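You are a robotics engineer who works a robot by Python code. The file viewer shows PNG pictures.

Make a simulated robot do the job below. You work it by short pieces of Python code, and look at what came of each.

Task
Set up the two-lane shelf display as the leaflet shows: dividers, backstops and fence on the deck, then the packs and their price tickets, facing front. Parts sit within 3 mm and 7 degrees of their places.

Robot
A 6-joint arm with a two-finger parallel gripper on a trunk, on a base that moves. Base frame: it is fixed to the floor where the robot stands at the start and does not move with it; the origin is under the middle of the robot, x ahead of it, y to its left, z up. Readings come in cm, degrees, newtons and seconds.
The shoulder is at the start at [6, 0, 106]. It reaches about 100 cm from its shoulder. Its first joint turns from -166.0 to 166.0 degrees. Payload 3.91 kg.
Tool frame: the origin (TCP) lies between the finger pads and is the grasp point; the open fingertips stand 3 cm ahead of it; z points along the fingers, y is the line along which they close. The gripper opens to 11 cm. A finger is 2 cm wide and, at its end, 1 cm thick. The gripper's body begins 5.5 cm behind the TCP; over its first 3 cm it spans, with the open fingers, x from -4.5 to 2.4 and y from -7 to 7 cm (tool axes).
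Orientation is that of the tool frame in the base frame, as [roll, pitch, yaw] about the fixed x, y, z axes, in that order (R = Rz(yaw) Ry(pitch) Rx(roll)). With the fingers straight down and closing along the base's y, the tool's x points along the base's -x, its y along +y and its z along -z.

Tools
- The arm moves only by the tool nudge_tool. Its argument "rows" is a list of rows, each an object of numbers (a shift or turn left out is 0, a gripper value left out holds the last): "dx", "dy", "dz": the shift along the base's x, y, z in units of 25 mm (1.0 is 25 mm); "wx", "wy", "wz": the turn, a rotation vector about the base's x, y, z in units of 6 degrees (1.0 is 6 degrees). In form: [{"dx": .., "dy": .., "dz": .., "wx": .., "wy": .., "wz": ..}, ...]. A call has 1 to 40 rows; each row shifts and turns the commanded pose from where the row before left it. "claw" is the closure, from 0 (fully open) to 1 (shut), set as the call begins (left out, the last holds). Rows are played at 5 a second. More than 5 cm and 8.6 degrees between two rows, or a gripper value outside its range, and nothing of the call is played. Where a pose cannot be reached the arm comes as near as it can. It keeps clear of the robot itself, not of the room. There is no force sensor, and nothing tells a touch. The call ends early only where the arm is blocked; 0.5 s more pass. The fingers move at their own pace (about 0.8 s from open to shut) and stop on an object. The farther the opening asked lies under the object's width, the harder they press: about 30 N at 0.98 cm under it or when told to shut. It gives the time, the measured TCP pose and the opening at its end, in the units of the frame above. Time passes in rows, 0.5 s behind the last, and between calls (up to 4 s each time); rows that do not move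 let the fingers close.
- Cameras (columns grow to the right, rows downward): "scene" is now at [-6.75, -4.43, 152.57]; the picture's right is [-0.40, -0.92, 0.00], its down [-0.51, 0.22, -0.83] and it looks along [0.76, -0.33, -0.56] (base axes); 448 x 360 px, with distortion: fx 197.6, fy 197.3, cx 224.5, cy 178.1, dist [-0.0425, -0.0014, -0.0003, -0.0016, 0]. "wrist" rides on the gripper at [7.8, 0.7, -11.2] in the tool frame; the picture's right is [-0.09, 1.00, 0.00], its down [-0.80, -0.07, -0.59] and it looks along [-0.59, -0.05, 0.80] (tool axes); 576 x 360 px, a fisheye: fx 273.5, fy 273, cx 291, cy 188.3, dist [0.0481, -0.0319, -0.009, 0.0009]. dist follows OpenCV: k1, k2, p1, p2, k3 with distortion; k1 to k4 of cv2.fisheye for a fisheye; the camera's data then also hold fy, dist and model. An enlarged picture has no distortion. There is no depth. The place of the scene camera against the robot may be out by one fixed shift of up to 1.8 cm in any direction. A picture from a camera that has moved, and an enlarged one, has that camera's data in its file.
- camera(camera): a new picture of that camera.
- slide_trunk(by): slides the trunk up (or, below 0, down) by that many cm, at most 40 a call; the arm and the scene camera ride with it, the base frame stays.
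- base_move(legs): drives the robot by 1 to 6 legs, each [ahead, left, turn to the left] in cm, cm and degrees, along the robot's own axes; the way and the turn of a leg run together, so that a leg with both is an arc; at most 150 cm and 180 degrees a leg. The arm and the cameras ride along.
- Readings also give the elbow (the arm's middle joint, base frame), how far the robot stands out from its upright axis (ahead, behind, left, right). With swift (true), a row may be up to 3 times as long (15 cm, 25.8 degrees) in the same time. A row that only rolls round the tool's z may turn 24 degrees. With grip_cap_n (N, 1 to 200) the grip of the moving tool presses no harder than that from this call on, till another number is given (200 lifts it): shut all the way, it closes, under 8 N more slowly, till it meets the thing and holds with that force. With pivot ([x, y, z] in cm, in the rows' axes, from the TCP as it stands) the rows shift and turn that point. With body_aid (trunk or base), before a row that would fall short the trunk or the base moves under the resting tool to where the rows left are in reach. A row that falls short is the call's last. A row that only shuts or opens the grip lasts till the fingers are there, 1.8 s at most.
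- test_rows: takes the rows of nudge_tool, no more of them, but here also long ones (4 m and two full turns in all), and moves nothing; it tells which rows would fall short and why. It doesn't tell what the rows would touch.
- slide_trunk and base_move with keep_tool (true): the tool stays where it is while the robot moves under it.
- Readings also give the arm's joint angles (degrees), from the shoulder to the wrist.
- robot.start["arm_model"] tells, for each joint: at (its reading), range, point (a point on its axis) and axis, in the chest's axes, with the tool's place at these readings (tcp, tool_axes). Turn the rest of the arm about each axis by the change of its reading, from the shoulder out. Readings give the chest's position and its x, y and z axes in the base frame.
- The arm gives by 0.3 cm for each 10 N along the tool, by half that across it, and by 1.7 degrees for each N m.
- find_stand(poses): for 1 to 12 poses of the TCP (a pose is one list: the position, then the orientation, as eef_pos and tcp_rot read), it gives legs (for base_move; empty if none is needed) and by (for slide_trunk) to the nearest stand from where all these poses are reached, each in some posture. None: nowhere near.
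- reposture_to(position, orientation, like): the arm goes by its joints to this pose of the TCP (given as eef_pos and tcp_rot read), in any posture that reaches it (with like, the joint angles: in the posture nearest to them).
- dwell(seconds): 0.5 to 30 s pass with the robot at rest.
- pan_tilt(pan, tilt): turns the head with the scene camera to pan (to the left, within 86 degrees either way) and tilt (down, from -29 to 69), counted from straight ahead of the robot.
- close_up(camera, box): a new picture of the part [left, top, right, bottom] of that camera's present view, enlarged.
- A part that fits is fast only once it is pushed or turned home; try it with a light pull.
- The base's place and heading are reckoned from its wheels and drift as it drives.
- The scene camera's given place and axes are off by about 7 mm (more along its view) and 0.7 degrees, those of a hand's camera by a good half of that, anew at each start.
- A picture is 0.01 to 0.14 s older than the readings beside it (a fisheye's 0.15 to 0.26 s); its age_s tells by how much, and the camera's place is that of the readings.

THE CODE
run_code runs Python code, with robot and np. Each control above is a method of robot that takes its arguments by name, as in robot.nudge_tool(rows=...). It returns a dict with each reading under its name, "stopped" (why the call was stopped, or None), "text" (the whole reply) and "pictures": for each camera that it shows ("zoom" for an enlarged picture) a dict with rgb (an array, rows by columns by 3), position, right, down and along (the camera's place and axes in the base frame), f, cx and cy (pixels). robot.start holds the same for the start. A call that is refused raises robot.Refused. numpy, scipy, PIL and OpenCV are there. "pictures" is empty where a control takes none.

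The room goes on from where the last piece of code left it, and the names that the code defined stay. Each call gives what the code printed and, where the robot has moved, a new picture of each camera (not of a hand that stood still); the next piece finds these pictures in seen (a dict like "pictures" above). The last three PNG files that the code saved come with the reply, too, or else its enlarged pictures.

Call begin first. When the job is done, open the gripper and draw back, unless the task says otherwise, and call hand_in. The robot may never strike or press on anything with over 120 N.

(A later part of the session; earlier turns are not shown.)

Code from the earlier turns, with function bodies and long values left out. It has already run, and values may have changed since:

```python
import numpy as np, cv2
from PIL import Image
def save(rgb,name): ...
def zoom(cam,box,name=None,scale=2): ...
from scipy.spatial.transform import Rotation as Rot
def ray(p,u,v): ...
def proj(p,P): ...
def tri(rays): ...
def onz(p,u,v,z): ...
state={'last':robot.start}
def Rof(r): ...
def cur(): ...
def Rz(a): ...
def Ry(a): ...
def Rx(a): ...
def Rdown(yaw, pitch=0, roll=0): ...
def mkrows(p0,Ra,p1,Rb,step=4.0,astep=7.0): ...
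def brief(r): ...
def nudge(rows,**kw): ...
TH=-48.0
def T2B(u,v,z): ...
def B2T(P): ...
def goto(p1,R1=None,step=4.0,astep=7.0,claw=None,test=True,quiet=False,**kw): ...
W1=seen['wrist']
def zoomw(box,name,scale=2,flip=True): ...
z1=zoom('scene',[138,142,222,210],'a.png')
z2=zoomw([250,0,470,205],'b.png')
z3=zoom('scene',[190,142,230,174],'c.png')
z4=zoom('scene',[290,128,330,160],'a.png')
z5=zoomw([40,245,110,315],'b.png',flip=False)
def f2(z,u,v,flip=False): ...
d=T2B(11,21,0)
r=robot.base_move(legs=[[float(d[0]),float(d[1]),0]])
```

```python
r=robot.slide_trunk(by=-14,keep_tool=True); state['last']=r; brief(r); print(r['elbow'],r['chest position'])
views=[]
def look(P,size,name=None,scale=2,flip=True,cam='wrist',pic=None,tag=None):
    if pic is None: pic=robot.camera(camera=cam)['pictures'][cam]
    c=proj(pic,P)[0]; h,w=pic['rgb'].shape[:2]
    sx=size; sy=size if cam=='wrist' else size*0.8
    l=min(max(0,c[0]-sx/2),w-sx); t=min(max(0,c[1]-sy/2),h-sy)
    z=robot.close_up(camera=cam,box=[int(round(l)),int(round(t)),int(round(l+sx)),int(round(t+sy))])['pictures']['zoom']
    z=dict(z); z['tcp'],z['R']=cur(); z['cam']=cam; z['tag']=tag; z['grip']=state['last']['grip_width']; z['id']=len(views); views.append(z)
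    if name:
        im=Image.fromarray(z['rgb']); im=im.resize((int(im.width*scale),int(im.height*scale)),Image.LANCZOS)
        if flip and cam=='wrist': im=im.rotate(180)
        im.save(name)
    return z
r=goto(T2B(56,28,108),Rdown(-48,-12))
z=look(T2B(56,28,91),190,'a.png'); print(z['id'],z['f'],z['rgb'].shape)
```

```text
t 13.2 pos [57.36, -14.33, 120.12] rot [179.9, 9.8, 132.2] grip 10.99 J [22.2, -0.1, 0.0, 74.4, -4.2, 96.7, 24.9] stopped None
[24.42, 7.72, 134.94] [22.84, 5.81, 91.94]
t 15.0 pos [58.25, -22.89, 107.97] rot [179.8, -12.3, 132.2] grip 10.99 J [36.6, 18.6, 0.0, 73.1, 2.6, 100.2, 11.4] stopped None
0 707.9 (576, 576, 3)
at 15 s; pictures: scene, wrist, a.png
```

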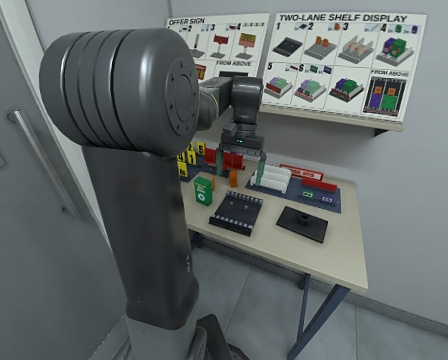

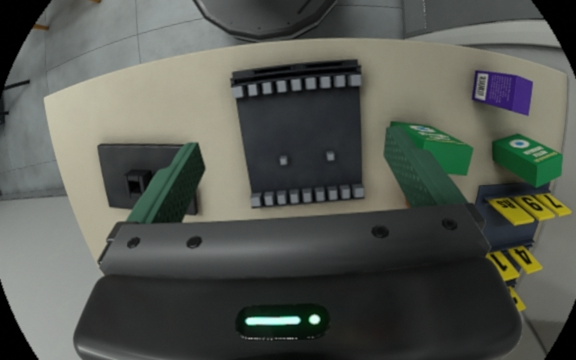

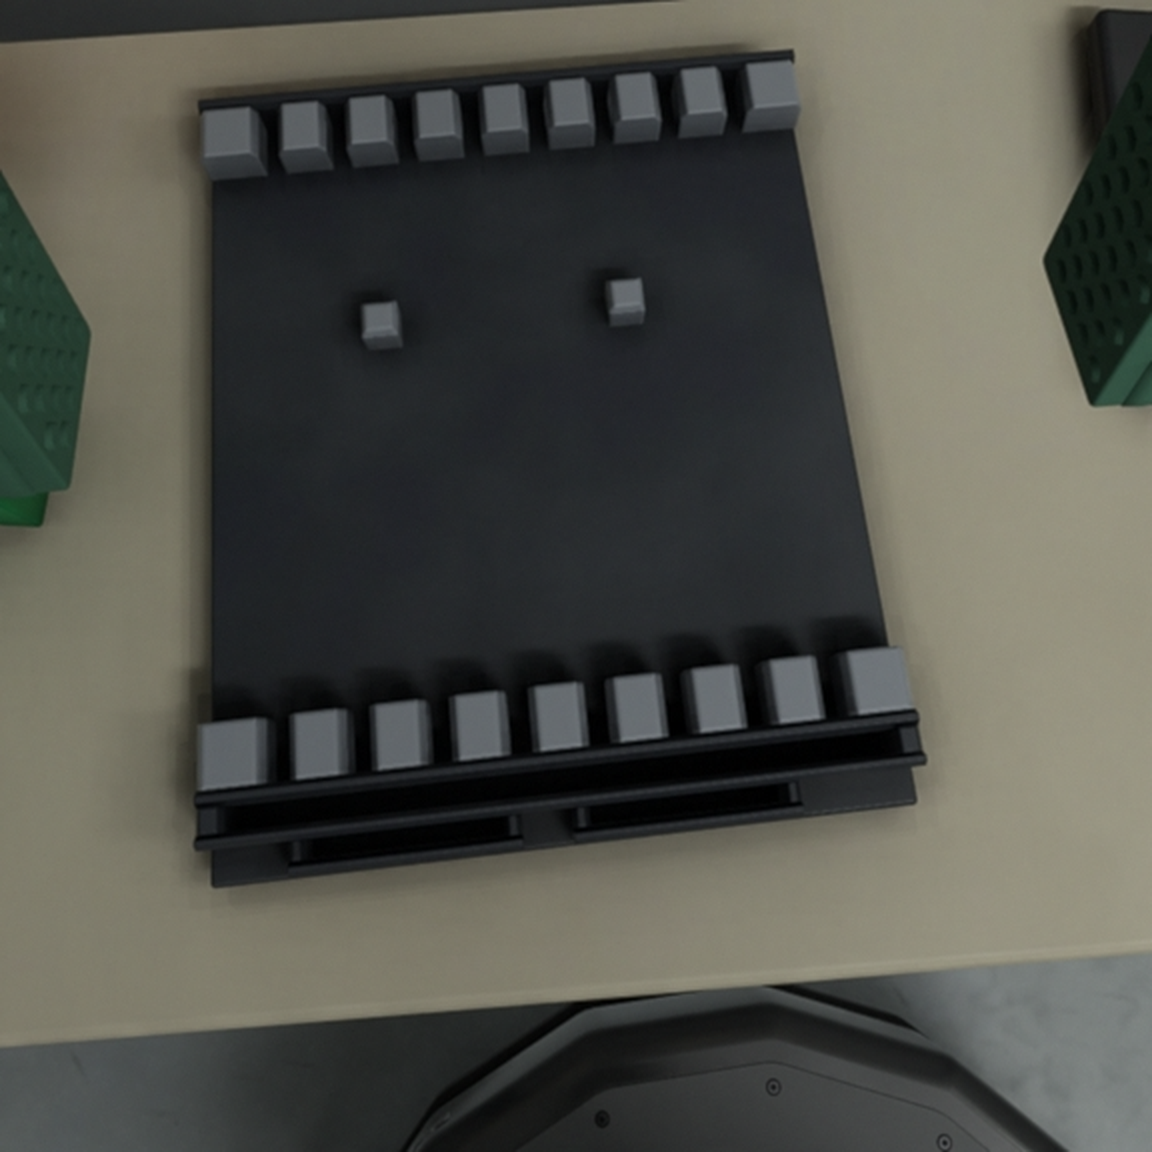

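```python
AM=robot.start['arm_model']
AT=np.array(AM['at']);AP=np.array(AM['point']);AA=np.array(AM['axis']);RNG=np.array(AM['range'])
TA=np.array(AM['tool_axes']).T; TP=np.array(AM['tcp'])
def chest(r=None):
    r=r or state['last']; return np.array(r['chest position']),np.array(r['chest axes']).T
def fk(q,ch=None):
    cp,cR=ch or chest()
    R=cR.copy();t=cp.copy();Ts=[]
    for i in range(7):
        if i!=2:
            a=AA[i]/np.linalg.norm(AA[i]);Ri=Rot.from_rotvec(a*np.radians(q[i]-AT[i])).as_matrix()
            t=t+R@(AP[i]-Ri@AP[i]);R=R@Ri
        Ts.append((R.copy(),t.copy()))
    return R@TP+t,R@TA,Ts
from scipy.optimize import least_squares
def ik(p,R,q0=None,ch=None):
    q0=np.array(state['last']['joint angles'] if q0 is None else q0,float); idx=[0,1,3,4,5,6]
    def f(x):
        q=q0.copy();q[idx]=x;pp,RR,_=fk(q,ch)
        return np.r_[pp-p,20*Rot.from_matrix(RR@R.T).as_rotvec()]
    s=least_squares(f,q0[idx],method='lm');q=q0.copy();q[idx]=s.x
    return q,np.linalg.norm(s.fun)
pp,RR,Ts=fk(state['last']['joint angles']);print(pp,cur()[0],Rot.from_matrix(RR).as_euler('xyz',degrees=True))
z=look(cur()[0]+[0,0,12],110,'a.png',cam='scene')
p,R=cur()
for n,P in [('tcp',p),('j6',p-13.5*R[:,2]),('j5',p-20.5*R[:,2]),('j5+5',p-25.5*R[:,2]),('cam',p+R@[7.8,.7,-11.2])]: print(n,proj(z,P)*2)
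print(z['f']*2/np.linalg.norm(p-z['position']))
```

```text
[ 58.08 -22.83 107.91] [ 58.25 -22.89 107.97] [179.75 -12.18 132.33]
tcp [[423.75 679.08]]
j6 [[476.36 297.49]]
j5 [[508.04  67.76]]
j5+5 [[ 532.88 -112.43]]
cam [[364.78 397.94]]
27.503238030371534
at 15 s; pictures: a.png
```

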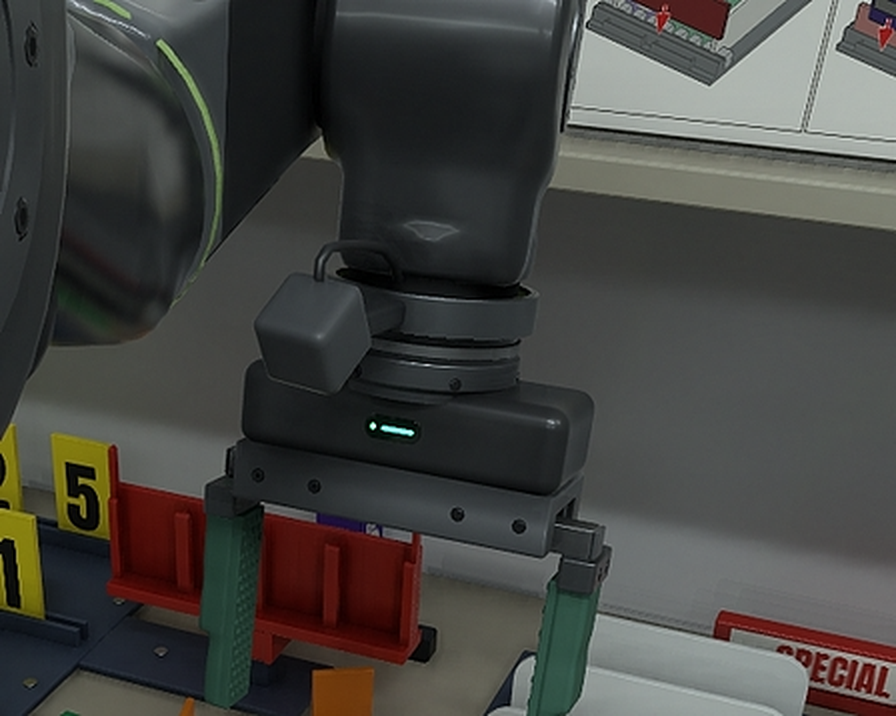

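```python
def seg(a,b,n): return [np.array(a)+(np.array(b)-np.array(a))*t for t in np.linspace(0,1,n)]
LINKS=[(1,P,7.0) for P in seg([5.91,.03,0],[17.55,-1.18,41.7],8)]+[(3,np.array([17.55,-1.18,41.7]),7.5),(3,np.array([27.47,-2.21,34.07]),6)]
LINKS+=[(4,P,5.2) for P in seg([27.47,-2.21,34.07],[51.1,-4.67,28.18],7)]+[(5,np.array([50.43,-11.15,28.18]),5.6),(5,np.array([50.13,-14,28.18]),5.0),(5,np.array([50.44,-11.15,23]),4.5)]
def toolpts(grip):
    pts=[]
    for x in (-2.6,2.6):
        for y in np.linspace(-6.5,6.5,7):
            for z in (-5.5,-8,-11): pts.append(([x,y,z],0.3))
    pts+=[([0,0,-13],4.0),([8.8,.7,-12.5],2.6),([5,.7,-13],2.0),([-3.5,0,-7.5],1.2)]
    for s in (-1,1):
        for x in (-1,1):
            for z,t in ((3,1.0),(1,1.0),(-1,1.3),(-3,1.5),(-5.5,1.7)):
                pts+=[([x,s*grip/2,z],0),([x,s*(grip/2+t),z],0)]
    return pts
BOX={'shelf':([73,-13,118.5],[100,75,160]),'wall':([94,-50,0],[100,100,200]),'lwall':([-50,71,0],[100,80,200]),'table':([45.5,-12,80],[100,72,90.5]),
     'g1':([54,38.5,90],[59,46,101.3]),'g2':([56,52,90],[64,61,101.3]),'p1':([47,49,90],[54,56,100.3]),'red':([74.5,34.5,90],[79,53,104.5]),'cards':([63,51,90],[90,71,99.5]),'p2':([85.5,41,90],[92,46,99.8])}
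def boxd(P,b):
    lo,hi=np.array(b[0]),np.array(b[1]);d=np.maximum(lo-P,P-hi)
    return np.linalg.norm(np.maximum(d,0),axis=-1)+np.minimum(d.max(-1),0)
def clear(q,grip=11,ch=None):
    p,R,Ts=fk(q,ch)
    P=[Ts[i][0]@c+Ts[i][1] for i,c,r in LINKS];rr=[r for i,c,r in LINKS];nm=['L%d'%i for i,c,r in LINKS]
    for c,r in toolpts(grip): P.append(p+R@np.array(c));rr.append(r);nm.append('T%s'%np.round(c,1).tolist())
    P=np.array(P)@Rz(-TH).T;rr=np.array(rr);out={}
    for k,b in BOX.items():
        d=boxd(P,b)-rr;i=d.argmin();out[k]=(round(float(d[i]),1),nm[i])
    return out
def pathcheck(wps,grip=11,q0=None,ch=None,start=None,thr=3.0,verbose=True):
    p,R=start or cur();q=np.array(state['last']['joint angles'] if q0 is None else q0,float);worst={};ok=True
    for p1,R1 in wps:
        p1=np.array(p1,float);w=Rot.from_matrix(R1@R.T).as_rotvec();n=max(1,int(np.ceil(max(np.linalg.norm(p1-p)/3,np.linalg.norm(w)/0.15))))
        for t in np.linspace(0,1,n+1)[1:]:
            qn,e=ik(p+(p1-p)*t,Rot.from_rotvec(w*t).as_matrix()@R,q,ch)
            if e>0.1 or (qn<RNG[:,0]-1e-6).any() or (qn>RNG[:,1]+1e-6).any() or np.abs(qn-q).max()>40:
                ok=False
                if verbose: print('IK problem',e,qn)
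                return False,worst,qn
            q=qn
            for k,v in clear(q,grip,ch).items():
                if k not in worst or v[0]<worst[k][0]: worst[k]=v
        p,R=p1,R1
    if verbose: print('q end',q,{k:v for k,v in worst.items() if v[0]<thr})
    return ok,worst,q
CAMP=np.array([7.8,0.7,-11.2])
def viewpose(P,R,dist,ang=21):
    # the point P is seen 'ang' degrees off the tool axis, at this distance
    d=np.array([-np.sin(np.radians(ang)),-0.03,np.cos(np.radians(ang))]);d/=np.linalg.norm(d)
    return np.array(P)-R@(CAMP+dist*d)
D0=T2B(56,28,91.5)
cal=[(-48,10,0,29),(-48,25,0,33),(-10,10,0,29),(30,5,0,29),(-48,0,18,29),(-48,0,-18,29),(-90,10,0,29),(-135,5,0,29),(-135,-15,0,29),(-90,-10,0,35)]
wps=[(viewpose(D0,Rdown(y,pi,ro),d),Rdown(y,pi,ro)) for y,pi,ro,d in cal]
for w in wps: print(B2T(w[0]))
pathcheck(wps,thr=8)
```

```text
[ 50.7   28.17 106.67]
[ 44.07  28.29 107.56]
[ 51.72  24.87 106.67]
[ 55.01  24.16 107.08]
[ 53.41  23.26 106.64]
[ 53.41  33.06 106.53]
[ 52.17  31.67 106.67]
[ 55.96  31.96 107.08]
[ 56.25  26.41 107.49]
[ 55.54  28.89 113.46]
q end [ 37.87  14.99   0.    67.48   8.08 103.56  53.71] {'g1': (0.4, 'T[-1.0, 6.5, 3.0]')}
at 15 s; pictures: none, as the robot has not moved
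```

```python
wps=[(viewpose(D0,Rdown(y,pi,ro),d+3),Rdown(y,pi,ro)) for y,pi,ro,d in cal]
ok,worst,q=pathcheck(wps,thr=8)
assert ok and min(v[0] for v in worst.values())>2.5
ims=[]
for w in wps:
    r=goto(*w)
    r=robot.dwell(seconds=0.5); state['last']=r
    z=look(D0,190,tag='cal'); ims.append(z['rgb'][::-1,::-1])
    print('   want',w[0],Rot.from_matrix(w[1]).as_euler('xyz',degrees=True),'after dwell',r['eef_pos'],r['tcp_rot'])
save(np.vstack([np.hstack(ims[:3]),np.hstack(ims[3:6])]),'a.png')
save(np.vstack([np.hstack(ims[6:8]),np.hstack(ims[8:10])]),'b.png')
```

```text
q end [ 37.19  14.54   0.    63.34   8.34 108.01  55.08] {'g1': (3.1, 'T[-1.0, 6.5, 3.0]')}
t 16.4 pos [53.76, -17.53, 109.31] rot [-179.9, 10.3, 131.8] grip 10.99 J [30.1, -1.4, 0.0, 92.7, -3.4, 78.9, 18.6] stopped None
   want [ 53.89 -17.62 109.24] [180.  10. 132.] after dwell [53.76, -17.53, 109.32] [-179.9, 10.3, 131.8]
would fall short: row 2, 3 (row 2: the arm would meet the robot's body; short by 2.1 cm and 4.0 degrees; the last pose is in reach with the trunk moved by 10.0 cm; with body_aid the robot looks for a place from which the rows are in reach)
Traceback (most recent call last):
  File "code16", line 7, in <module>
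    r=goto(*w)
  File "code8", line 15, in goto
    print(t); raise RuntimeError('not in reach')
              ^^^^^^^^^^^^^^^^^^^^^^^^^^^^^^^^^^
RuntimeError: not in reach
at 17 s; pictures: scene, wrist, 041_zoom.png
```

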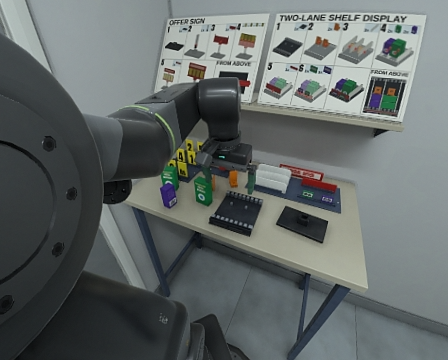

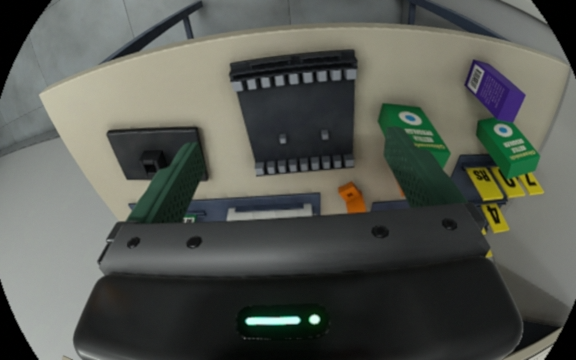

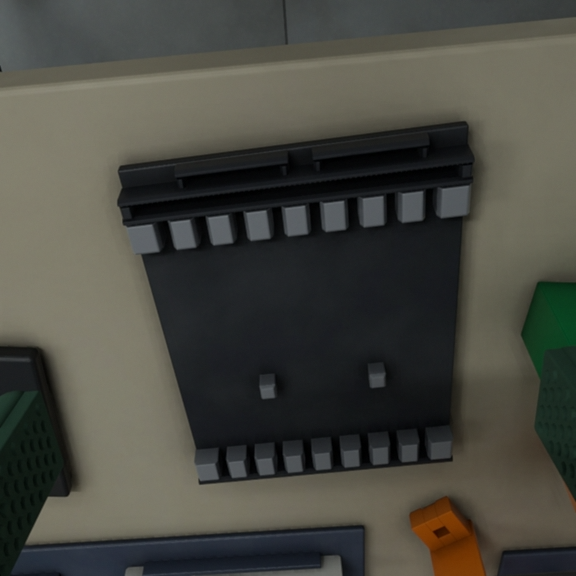

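```python
r=robot.slide_trunk(by=14,keep_tool=True); state['last']=r; brief(r)
for i in range(6):
    r=nudge([dict(dz=0.2),dict(dz=-0.2),dict(dz=0)]); brief(r); 
    pp,RR,_=fk(r['joint angles']); print('      fk',pp,Rot.from_matrix(RR).as_euler('xyz',degrees=True),r['chest position'],r['robot x, y, heading'],r['chest axes'][2])
    z=look(D0,190,tag='noise')
import itertools
def shift(a,b):
    g=lambda z:cv2.cvtColor(z['rgb'],cv2.COLOR_RGB2GRAY).astype(np.float32)
    return cv2.phaseCorrelate(g(a),g(b))[0]
for z in views[-6:]: print(z['cx'],z['cy'],z['f'],shift(views[-6],z),proj(z,D0))
```

```text
t 19.6 pos [53.74, -17.44, 109.1] rot [-179.9, 10.1, 131.8] grip 10.99 J [30.1, 5.9, 0.0, 110.2, -4.1, 54.2, 20.4] stopped None
t 20.5 pos [53.78, -17.47, 109.11] rot [-179.9, 10.4, 131.8] grip 10.99 J [30.1, 6.0, 0.0, 110.1, -4.1, 54.3, 20.3] stopped None
      fk [ 53.82 -17.46 109.21] [-179.87   10.24  131.82] [22.92, 5.8, 105.97] [22.78, 5.97, 0.1] [0.0, -0.0004, 1.0]
t 21.3 pos [53.76, -17.44, 109.07] rot [-179.9, 10.4, 131.8] grip 10.99 J [30.1, 6.0, 0.0, 110.2, -4.1, 54.2, 20.4] stopped None
      fk [ 53.8  -17.45 109.16] [-179.89   10.24  131.73] [22.92, 5.8, 105.97] [22.78, 5.97, 0.1] [0.0001, -0.0004, 1.0]
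t 22.0 pos [53.95, -17.4, 109.3] rot [-179.8, 10.2, 131.7] grip 10.99 J [30.0, 6.0, 0.0, 110.1, -4.1, 54.3, 20.4] stopped None
      fk [ 53.88 -17.43 109.21] [-179.89   10.24  131.82] [22.93, 5.79, 105.97] [22.78, 5.97, 0.1] [0.0001, -0.0005, 1.0]
t 22.7 pos [53.94, -17.57, 109.29] rot [-179.8, 10.2, 131.7] grip 10.99 J [30.2, 5.9, 0.0, 110.1, -4.1, 54.3, 20.2] stopped None
      fk [ 53.79 -17.52 109.26] [-179.89   10.33  131.82] [22.93, 5.79, 105.97] [22.78, 5.97, 0.1] [0.0001, -0.0005, 1.0]
t 23.4 pos [53.97, -17.57, 109.3] rot [-179.8, 10.2, 131.7] grip 10.99 J [30.2, 5.9, 0.0, 110.1, -4.1, 54.4, 20.3] stopped None
      fk [ 53.76 -17.5  109.26] [-179.87   10.24  131.72] [22.93, 5.79, 105.97] [22.78, 5.97, 0.1] [0.0001, -0.0005, 1.0]
t 24.3 pos [53.98, -17.53, 109.29] rot [-179.9, 10.3, 131.7] grip 10.99 J [30.1, 5.9, 0.0, 110.1, -4.1, 54.3, 20.3] stopped None
      fk [ 53.82 -17.46 109.27] [-179.9    10.34  131.82] [22.92, 5.8, 105.97] [22.78, 5.97, 0.1] [0.0, -0.0004, 1.0]
287.8 514.4 700.1 (1.1368683772161603e-13, 1.1368683772161603e-13) [[288.43 322.54]]
287.8 511.5 701.8 (-0.23419847945308447, -3.458232726788083) [[288.55 320.59]]
287.8 514.4 700.1 (-0.27658285888389855, -3.4560737077009094) [[287.85 322.69]]
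284.5 508.8 702.5 (-3.7281204980934604, -8.018481030275893) [[288.3  320.47]]
284.5 511.9 701.8 (-3.8916560338500403, -5.292623753075588) [[287.56 323.19]]
284.5 508.8 702.5 (-4.993854662948195, -4.489185315884299) [[287.11 320.31]]
at 24 s; pictures: scene, wrist, 056_zoom.png, 059_zoom.png, 062_zoom.png
```

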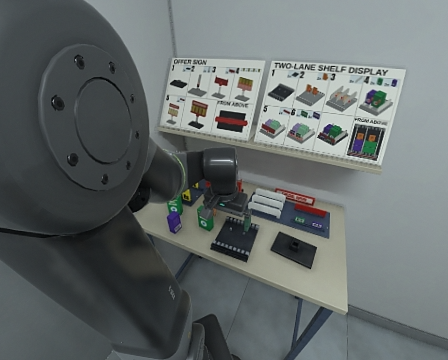

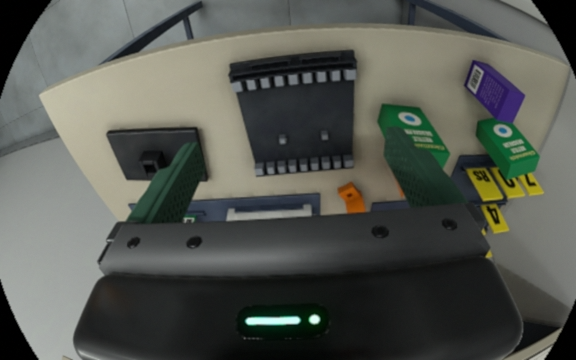

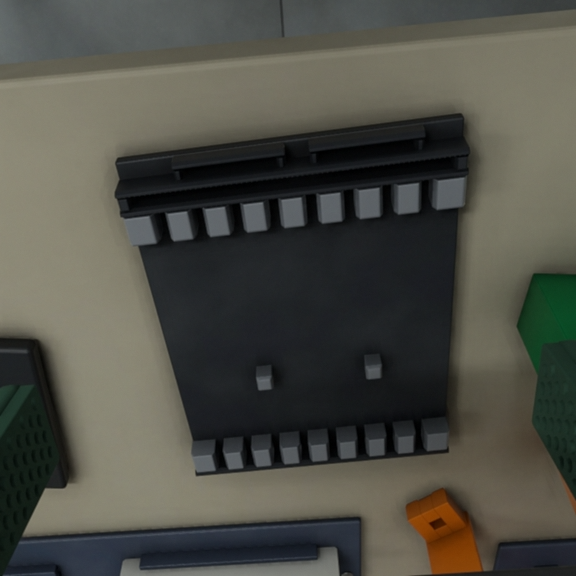

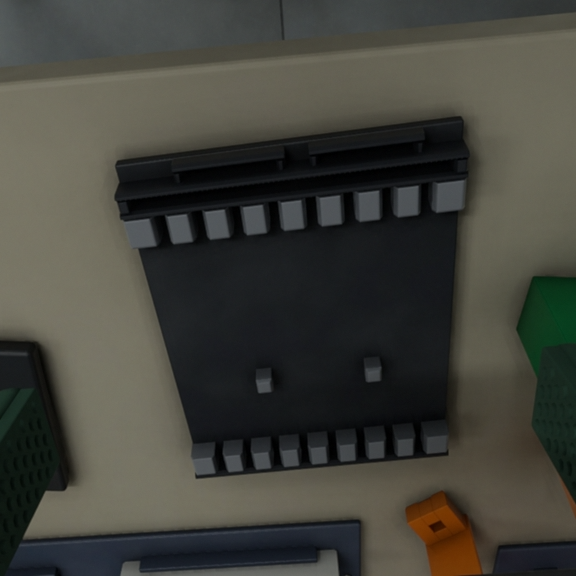

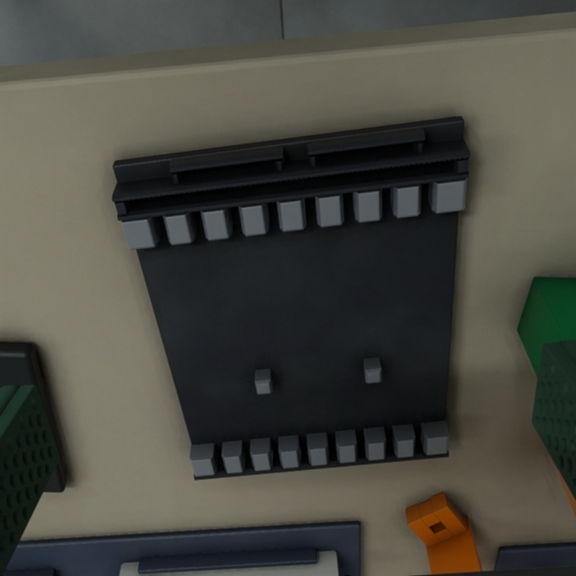

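```python
ok,worst,q=pathcheck(wps[1:],thr=8)
assert ok and min(v[0] for v in worst.values())>2.5
ims=[]
for w in wps[1:]:
    try: r=goto(*w)
    except RuntimeError: continue
    r=robot.dwell(seconds=0.5); state['last']=r
    z=look(D0,190,tag='cal'); ims.append(z['rgb'][::-1,::-1]); print('   id',z['id'])
while len(ims)<10: ims.append(ims[0]*0)
save(np.vstack([np.hstack(ims[:3]),np.hstack(ims[3:6])]),'a.png')
save(np.vstack([np.hstack(ims[6:8]),np.hstack(ims[8:10])]),'b.png')
```

```text
q end [37.26 17.22  0.   82.63  7.94 86.29 51.9 ] {'g1': (3.1, 'T[-1.0, 6.5, 3.0]')}
would fall short: row 3 (row 3: the arm would meet the robot's body; short by 1.0 cm and 2.0 degrees; another posture of the arm reaches the last pose; with body_aid the robot looks for a place from which the rows are in reach)
t 26.0 pos [51.46, -21.41, 109.08] rot [179.9, 10.2, 170.3] grip 10.99 J [43.2, 8.7, 0.0, 105.3, 6.6, 57.7, -36.5] stopped None
   id 9
t 28.0 pos [53.6, -25.26, 109.71] rot [-179.9, 4.9, -149.9] grip 10.99 J [44.7, 16.5, 0.0, 95.0, 5.1, 67.1, -76.6] stopped None
   id 10
t 31.4 pos [51.64, -24.05, 109.33] rot [162.1, -0.1, 131.9] grip 10.99 J [52.7, 16.2, 0.0, 95.3, 18.8, 71.1, -11.0] stopped None
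   id 11
t 34.3 pos [60.55, -16.02, 109.17] rot [-162.2, -0.1, 131.8] grip 10.99 J [17.3, 19.1, 0.0, 98.4, -15.9, 72.6, 37.2] stopped None
   id 12
t 36.7 pos [58.3, -16.19, 109.35] rot [179.8, 10.0, 89.8] grip 10.99 J [21.6, 11.6, 0.0, 105.2, -10.7, 59.9, 73.9] stopped None
   id 13
t 38.9 pos [62.33, -19.34, 109.83] rot [-179.8, 5.1, 44.8] grip 10.99 J [25.8, 20.2, 0.0, 92.2, -5.1, 69.5, 111.5] stopped None
   id 14
t 40.6 pos [57.52, -24.03, 110.35] rot [179.8, -15.1, 45.2] grip 10.99 J [44.9, 19.2, 0.0, 89.7, 15.9, 71.6, 84.9] stopped None
   id 15
t 43.0 pos [58.78, -21.38, 116.55] rot [179.9, -10.0, 90.2] grip 10.99 J [37.2, 17.0, 0.0, 82.7, 8.0, 86.2, 51.7] stopped None
   id 16
at 43 s; pictures: scene, wrist, a.png, b.png
```

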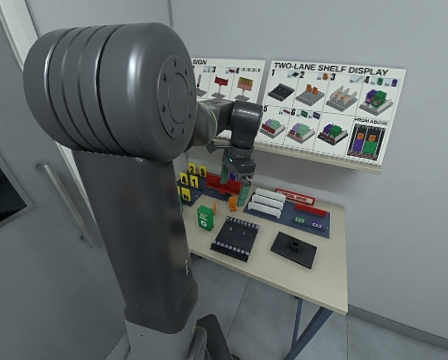

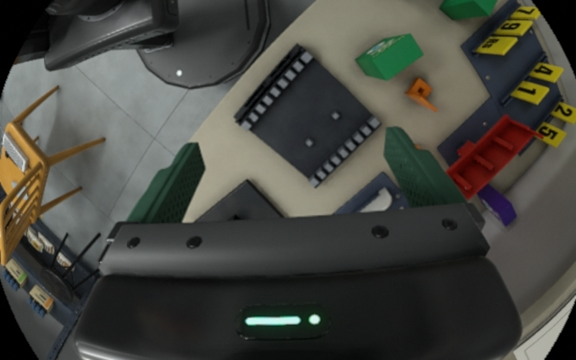

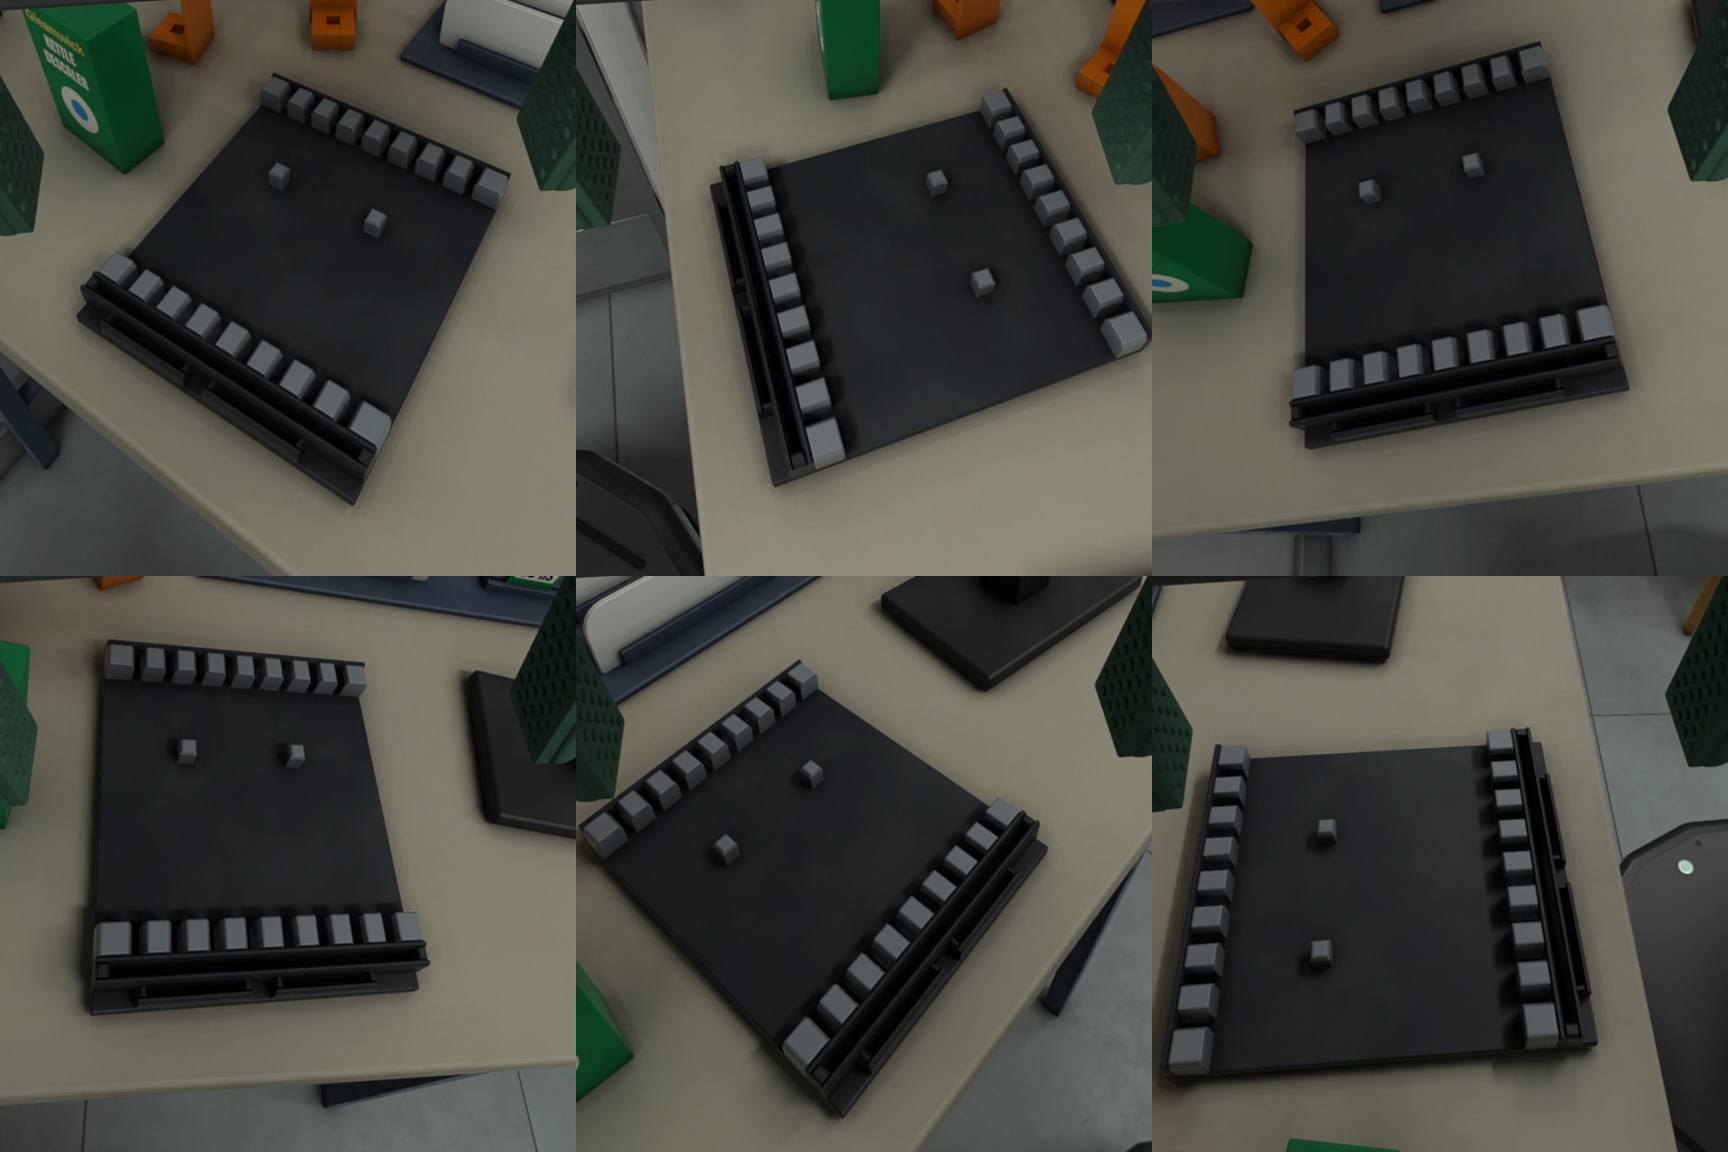

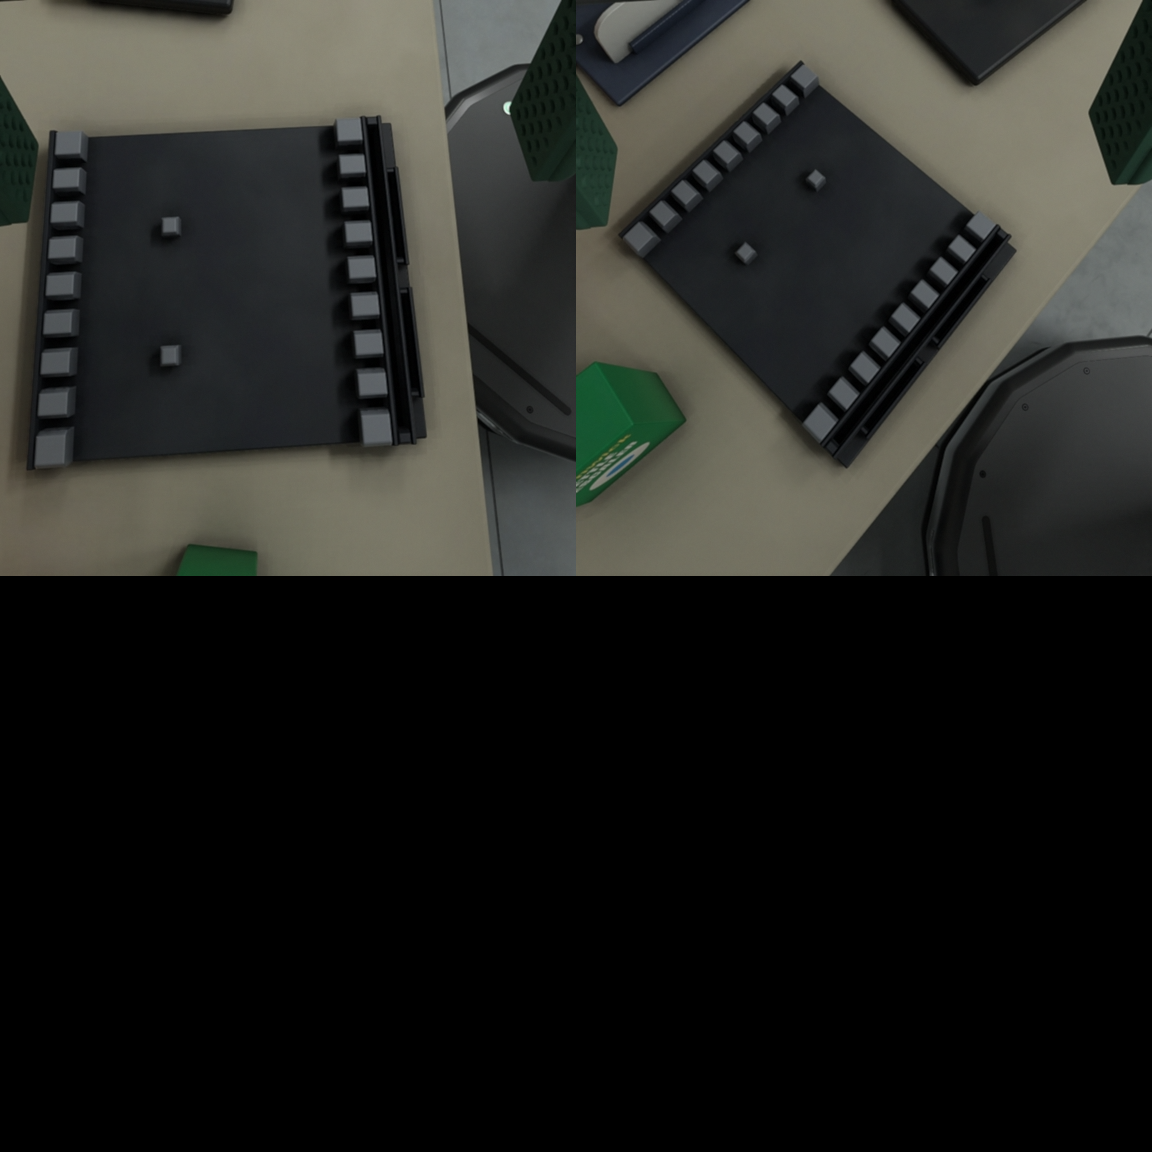

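```python
from scipy import ndimage as ndi
def blobs(z,P,rad):
    rgb=z['rgb'].astype(np.float32);g=cv2.GaussianBlur(rgb[...,2],(0,0),0.7)
    greyish=(rgb[...,2]>rgb[...,0]-1)&(np.abs(rgb[...,1]-rgb[...,2])<14)
    uv=proj(z,P);m=np.zeros(g.shape,np.uint8)
    for u,v in uv: cv2.circle(m,(int(u),int(v)),int(rad),1,-1)
    vals=g[(m>0)&greyish];top=np.percentile(vals,97)
    mx=cv2.dilate(g*greyish,np.ones((25,25)))
    mask=(g>0.9*mx)&(g>0.7*top)&greyish&(m>0)
    mask=ndi.binary_opening(mask,np.ones((3,3)))
    lab,n=ndi.label(mask);out=[]
    for i in range(1,n+1):
        ys,xs=np.nonzero(lab==i)
        if len(xs)>25: out.append((xs.mean(),ys.mean(),len(xs)))
    return np.array(out),mask
z=views[0]
def px(z,u,v,flip=True,s=2):
    h,w=z['rgb'].shape[:2]
    u,v=(u+.5)/s-.5,(v+.5)/s-.5
    return (w-1-u,h-1-v) if flip else (u,v)
zt=92.3
ends=[onz(z,*px(z,u,v),zt) for u,v in [(320,743),(791,688),(304,121),(700,88),(380,317),(624,293)]]
print([B2T(e) for e in ends])
pts=[ends[0]+(ends[1]-ends[0])*i/6 for i in range(7)]+[ends[2]+(ends[3]-ends[2])*i/6 for i in range(7)]+ends[4:]
pts+=[onz(z,*px(z,u,v),zt) for u,v in [(228,753),(876,680),(227,128),(770,81)]]
pts=np.array(pts)
calv=[v for v in views if v['cam']=='wrist']
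ims=[]
for z in calv:
    b,mask=blobs(z,pts,24); im=z['rgb'].copy(); im[mask]=[255,255,0]
    for u,v in proj(z,pts): cv2.circle(im,(int(u),int(v)),2,(255,0,0),-1)
    z['blobs']=b; ims.append(im)
print(len(ims))
sel=[ims[i] for i in (0,1,8,9,10,11,12,13,14)]
save(np.vstack([np.hstack(sel[:3]),np.hstack(sel[3:6]),np.hstack(sel[6:9])]),'a.png')
```

```text
[array([51.96, 33.  , 92.3 ]), array([52.2 , 24.27, 92.3 ]), array([64.63, 33.3 , 92.3 ]), array([64.79, 24.53, 92.3 ]), array([60.01, 31.74, 92.3 ]), array([60.14, 26.66, 92.3 ])]
16
at 43 s; pictures: a.png
```

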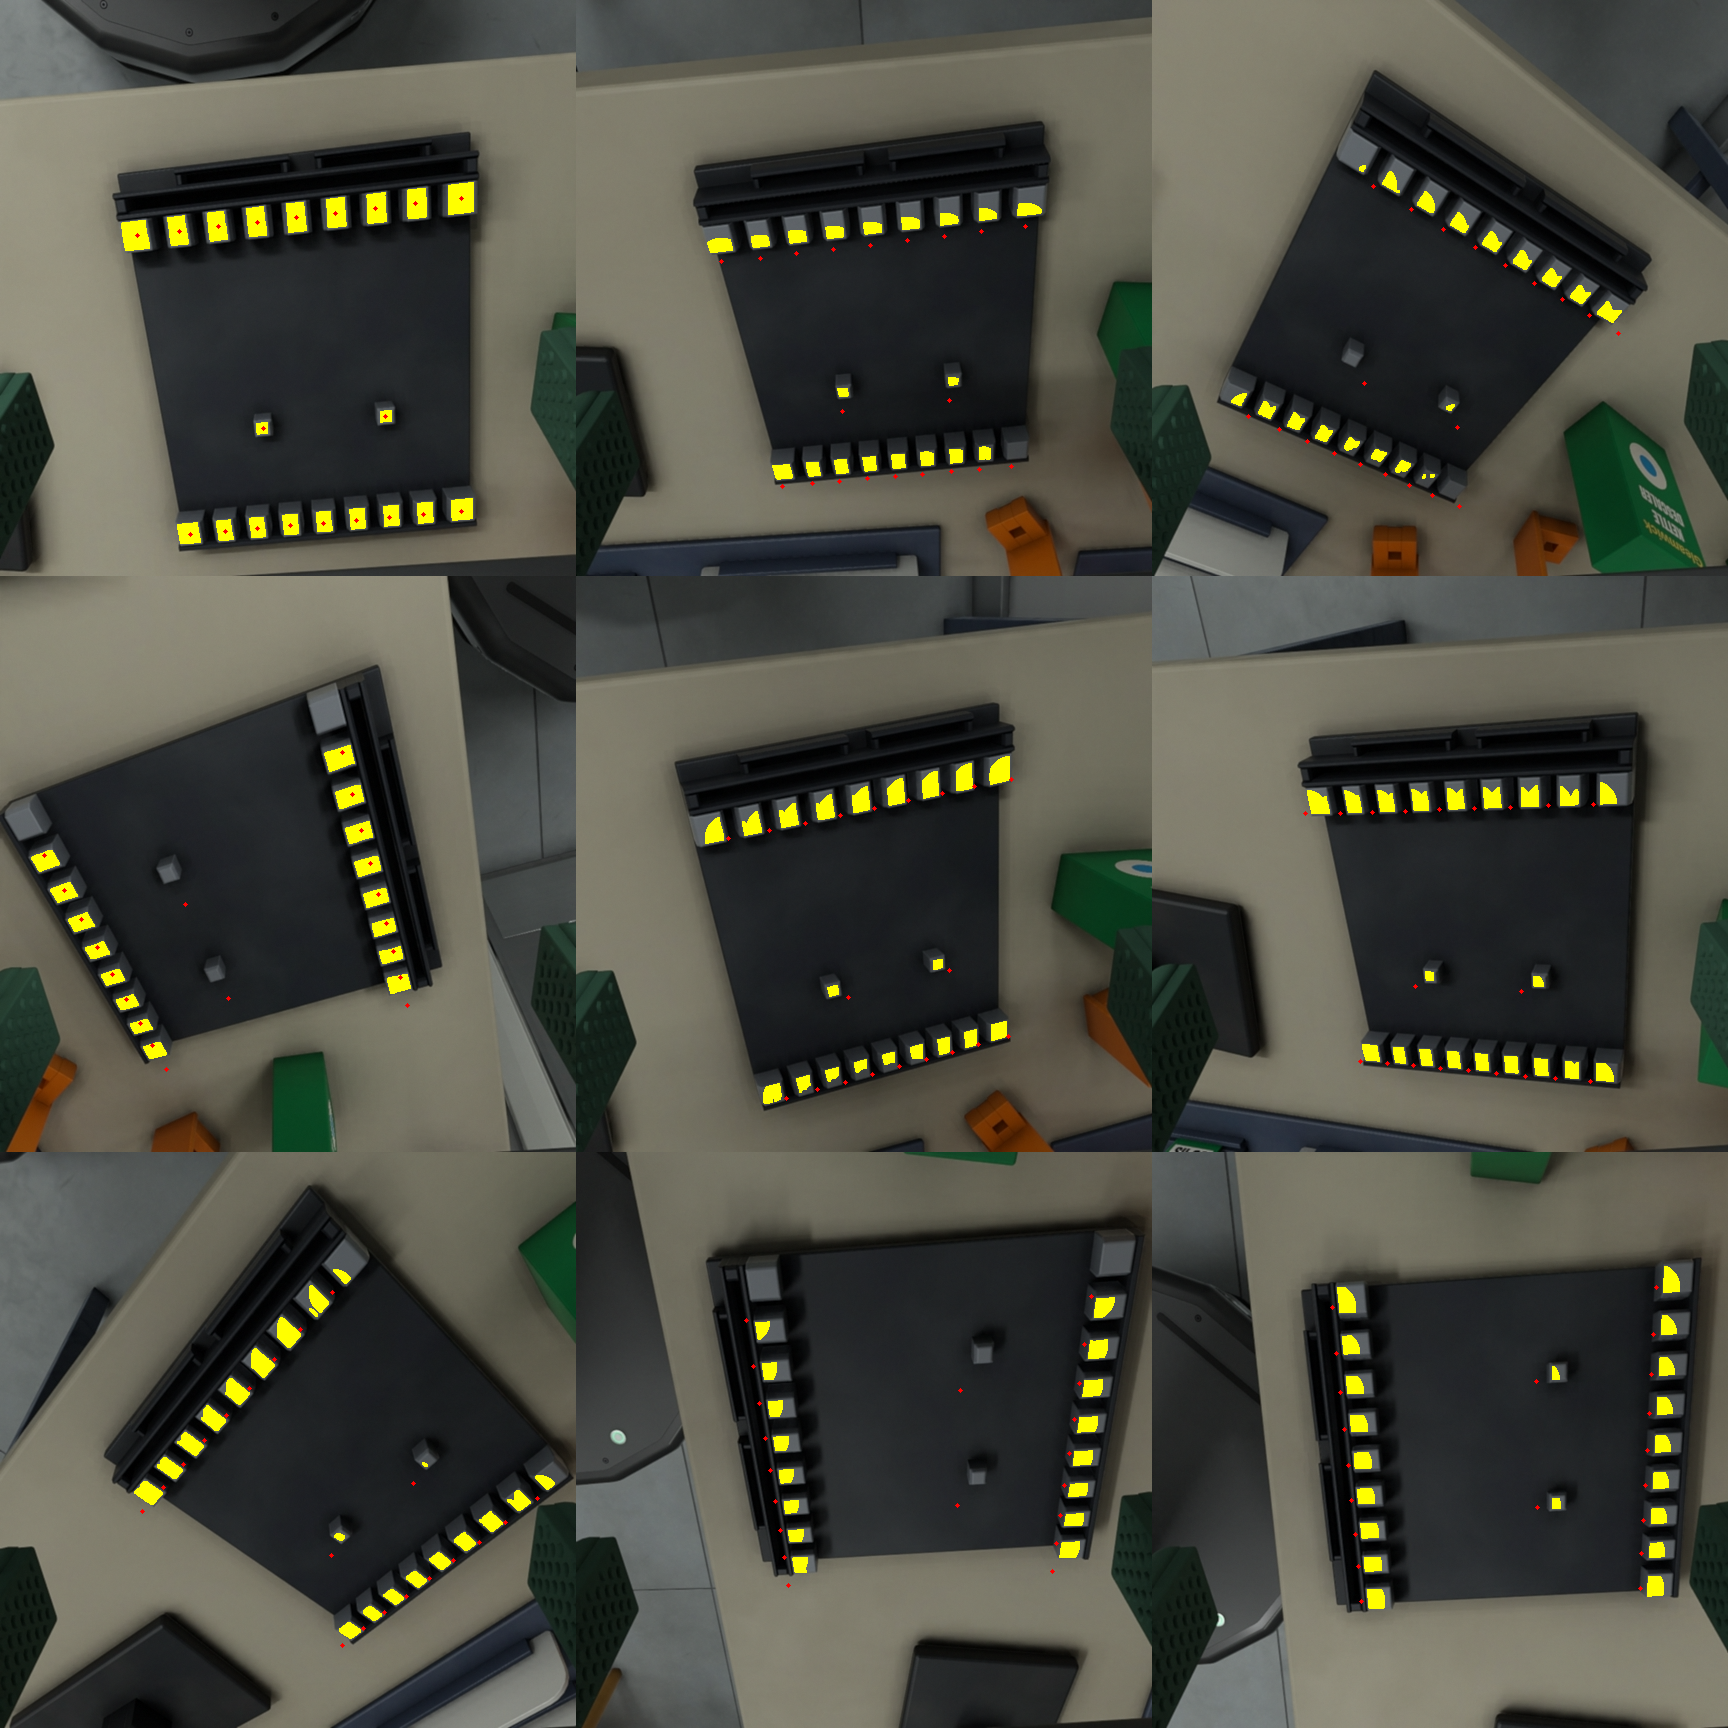

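```python
def corr(z,he,dp=None):
    # apply hand-eye correction he (3 shift cm, 3 rot rad; tool axes) and optional pose correction dp (base axes)
    R=z['R'];p=z['tcp']
    C=R.T@np.stack([z['right'],z['down'],z['along']],1); c=R.T@(np.array(z['position'])-p)
    C=Rot.from_rotvec(he[3:6]).as_matrix()@CN; c=CPN+he[:3]
    if dp is not None:
        R=Rot.from_rotvec(dp[3:6]).as_matrix()@R; p=p+dp[:3]
    C=R@C
    o={k:z[k] for k in ('f','cx','cy','rgb','fy','dist','model','id') if k in z}
    o.update(position=p+R@c,right=C[:,0],down=C[:,1],along=C[:,2],tcp=p,R=R); return o
Cs=np.array([z['R'].T@np.stack([z['right'],z['down'],z['along']],1) for z in calv]); cs=np.array([z['R'].T@(z['position']-z['tcp']) for z in calv])
CN=Rot.from_matrix(Cs).mean().as_matrix(); CPN=cs.mean(0); print(CN,CPN,cs.std(0),np.degrees((Rot.from_matrix(Cs)*Rot.from_matrix(CN).inv()).as_rotvec()).std(0))
# better TCP rotation (the reading is rounded): from the picture's axes
def fixR(z):
    C=np.stack([z['right'],z['down'],z['along']],1); z['R']=Rot.from_matrix(C@CN.T).as_matrix(); z['tcp']=np.array(z['position'])-z['R']@CPN
for z in calv: fixR(z)
pegL={0:(385,415),1:(953-576,381),8:(1450-1152,406),9:(215,975-576),10:(937-576,964-576),11:(1538-1152,980-576),12:(426,1458-1152),13:(984-576,1355-1152),14:(1557-1152,1372-1152)}
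P,e=tri([ray(calv[i],*uv) for i,uv in pegL.items()]); print(B2T(P),np.array(e))
zt=P[2]; z=views[0]
ends=[onz(z,*px(z,u,v),zt) for u,v in [(320,743),(791,688),(304,121),(700,88),(380,317),(624,293)]]
pts=[ends[0]+(ends[1]-ends[0])*i/6 for i in range(7)]+[ends[2]+(ends[3]-ends[2])*i/6 for i in range(7)]+ends[4:]
pts+=[onz(z,*px(z,u,v),zt) for u,v in [(228,753),(876,680),(227,128),(770,81)]]
pts=np.array(pts)
HE=np.zeros(6); DP=np.zeros((len(calv),6))
for it in range(3):
    obs=[]
    for k,z in enumerate(calv):
        zz=corr(z,HE,DP[k]); b,mask=blobs(zz,pts,36 if it==0 else 26); uv=proj(zz,pts)
        for j in range(len(pts)):
            d=np.linalg.norm(b[:,:2]-uv[j],axis=1)
            if d.min()<(14 if it==0 else 4): obs.append((k,j,*b[d.argmin(),:2]))
    obs=np.array(obs);ki=obs[:,0].astype(int);ji=obs[:,1].astype(int)
    def f(x):
        he=x[:6];dp=x[6:6+6*len(calv)].reshape(-1,6);P=x[6+6*len(calv):].reshape(-1,3);res=[]
        for k,z in enumerate(calv):
            m=ki==k;res.append(((proj(corr(z,he,dp[k]),P[ji[m]])-obs[m,2:])/0.6).ravel())
        res+=[(dp[:,:3]/0.09).ravel(),(dp[:,3:]/np.radians(0.1)).ravel(),he[:3]/0.5,he[3:]/np.radians(0.5)]
        return np.concatenate(res)
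    s=least_squares(f,np.r_[HE,DP.ravel(),pts.ravel()],loss='soft_l1',x_scale='jac',max_nfev=25)
    HE=s.x[:6];DP=s.x[6:6+6*len(calv)].reshape(-1,6);pts=s.x[6+6*len(calv):].reshape(-1,3)
    print(len(obs),'rms px',np.sqrt(np.mean(s.fun[:2*len(obs)]**2))*0.6,HE[:3],np.degrees(HE[3:]))
print(np.c_[DP[:,:3],np.degrees(DP[:,3:])]);print(pts@Rz(-TH).T)
cov=np.linalg.inv(s.jac.T@s.jac);print(np.sqrt(np.diag(cov))[:3],np.degrees(np.sqrt(np.diag(cov))[3:6]))
```

```text
[[-0.09 -0.8  -0.59]
 [ 1.   -0.07 -0.05]
 [ 0.   -0.59  0.8 ]] [  7.87   0.73 -11.13] [0.12 0.1  0.07] [0.05 0.08 0.08]
[61.09 32.1  89.32] [0.17 0.12 0.04 0.08 0.19 0.25 0.03 0.21 0.14]
317 rms px 0.611281254567031 [-0.31 -0.11 -0.02] [ 0.09  0.09 -0.17]
307 rms px 0.23603309596388664 [-0.31 -0.12 -0.02] [ 0.06  0.09 -0.11]
307 rms px 0.2369185541282421 [-0.31 -0.12 -0.02] [ 0.06  0.09 -0.11]
[[ 0.    0.   -0.    0.    0.01  0.  ]
 [-0.06 -0.09 -0.07  0.01  0.03 -0.18]
 [-0.07 -0.02  0.    0.03  0.04 -0.01]
 [-0.07  0.    0.11  0.01  0.   -0.02]
 [-0.07  0.    0.3  -0.01 -0.01 -0.02]
 [ 0.1  -0.01  0.28 -0.04 -0.07  0.07]
 [ 0.08 -0.02  0.28 -0.04 -0.07  0.09]
 [ 0.12 -0.   -0.02 -0.   -0.02  0.07]
 [ 0.01  0.04 -0.03 -0.   -0.01 -0.  ]
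 [-0.03  0.   -0.07  0.01  0.05 -0.05]
 [-0.06 -0.03 -0.03 -0.16  0.04  0.05]
 [ 0.04  0.02 -0.06  0.02 -0.    0.03]
 [ 0.01  0.03 -0.02  0.03  0.01 -0.01]
 [-0.03 -0.02 -0.02 -0.    0.01 -0.06]
 [ 0.05  0.04 -0.06  0.02 -0.01  0.01]
 [ 0.05  0.04 -0.01  0.02 -0.04 -0.03]]
[[52.29 33.28 89.95]
 [52.33 31.69 89.95]
 [52.37 30.09 89.94]
 [52.42 28.49 89.94]
 [52.46 26.89 89.94]
 [52.5  25.29 89.94]
 [52.55 23.69 89.93]
 [65.88 33.65 89.94]
 [65.92 32.05 89.93]
 [65.97 30.45 89.92]
 [66.01 28.85 89.92]
 [66.06 27.24 89.9 ]
 [66.1  25.64 89.9 ]
 [66.14 24.05 89.91]
 [61.05 31.91 89.68]
 [61.21 26.3  89.68]
 [52.24 35.   89.95]
 [52.6  21.94 89.9 ]
 [65.83 35.37 89.94]
 [66.22 22.29 89.86]]
[0.15 0.09 0.34] [0.1 0.1 0.3]
at 43 s; pictures: none, as the robot has not moved
```

```python
r=goto(T2B(52,10,112),Rdown(-48,0))
fv={}
def grip(claw,**kw):
    r=nudge([dict(dz=0)],claw=claw,**kw); r=robot.dwell(seconds=0.6); state['last']=r; return r
def zoomb(box,cam='wrist',tag=None):
    z=dict(robot.close_up(camera=cam,box=[int(round(b)) for b in box])['pictures']['zoom']); z['tcp'],z['R']=cur(); z['cam']=cam; z['tag']=tag; z['grip']=state['last']['grip_width']; z['id']=len(views); views.append(z)
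    if cam=='wrist': fixR(z)
    return z
def show(z,name,scale=2,flip=True,gamma=1.0):
    rgb=z['rgb'] if isinstance(z,dict) else z
    if gamma!=1: rgb=(255*(rgb/255.)**gamma).astype(np.uint8)
    im=Image.fromarray(rgb); im=im.resize((int(im.width*scale),int(im.height*scale)),Image.LANCZOS)
    if flip and (not isinstance(z,dict) or z.get('cam','wrist')=='wrist'): im=im.rotate(180)
    im.save(name)
fv['L11']=zoomb([130,120,226,216]);fv['R11']=zoomb([365,110,461,206])
r=grip(0.8);print(r['grip_width']);fv['M2']=zoomb([235,105,355,225])
r=grip(1.0);print(r['grip_width']);fv['M0']=zoomb([245,110,341,206])
show(np.hstack([fv['L11']['rgb'],fv['R11']['rgb']]),'a.png',1.5,False,0.7)
show(fv['M2'],'b.png',2,False,0.7);show(fv['M0'],'c.png',2,False,0.7)
```

```text
t 45.9 pos [42.2, -31.87, 111.92] rot [-179.8, -0.1, 131.7] grip 10.99 J [61.0, 15.9, 0.0, 92.7, -0.2, 71.4, -12.6] stopped None
2.19
0.0
at 50 s; pictures: scene, wrist, a.png, b.png, c.png
```

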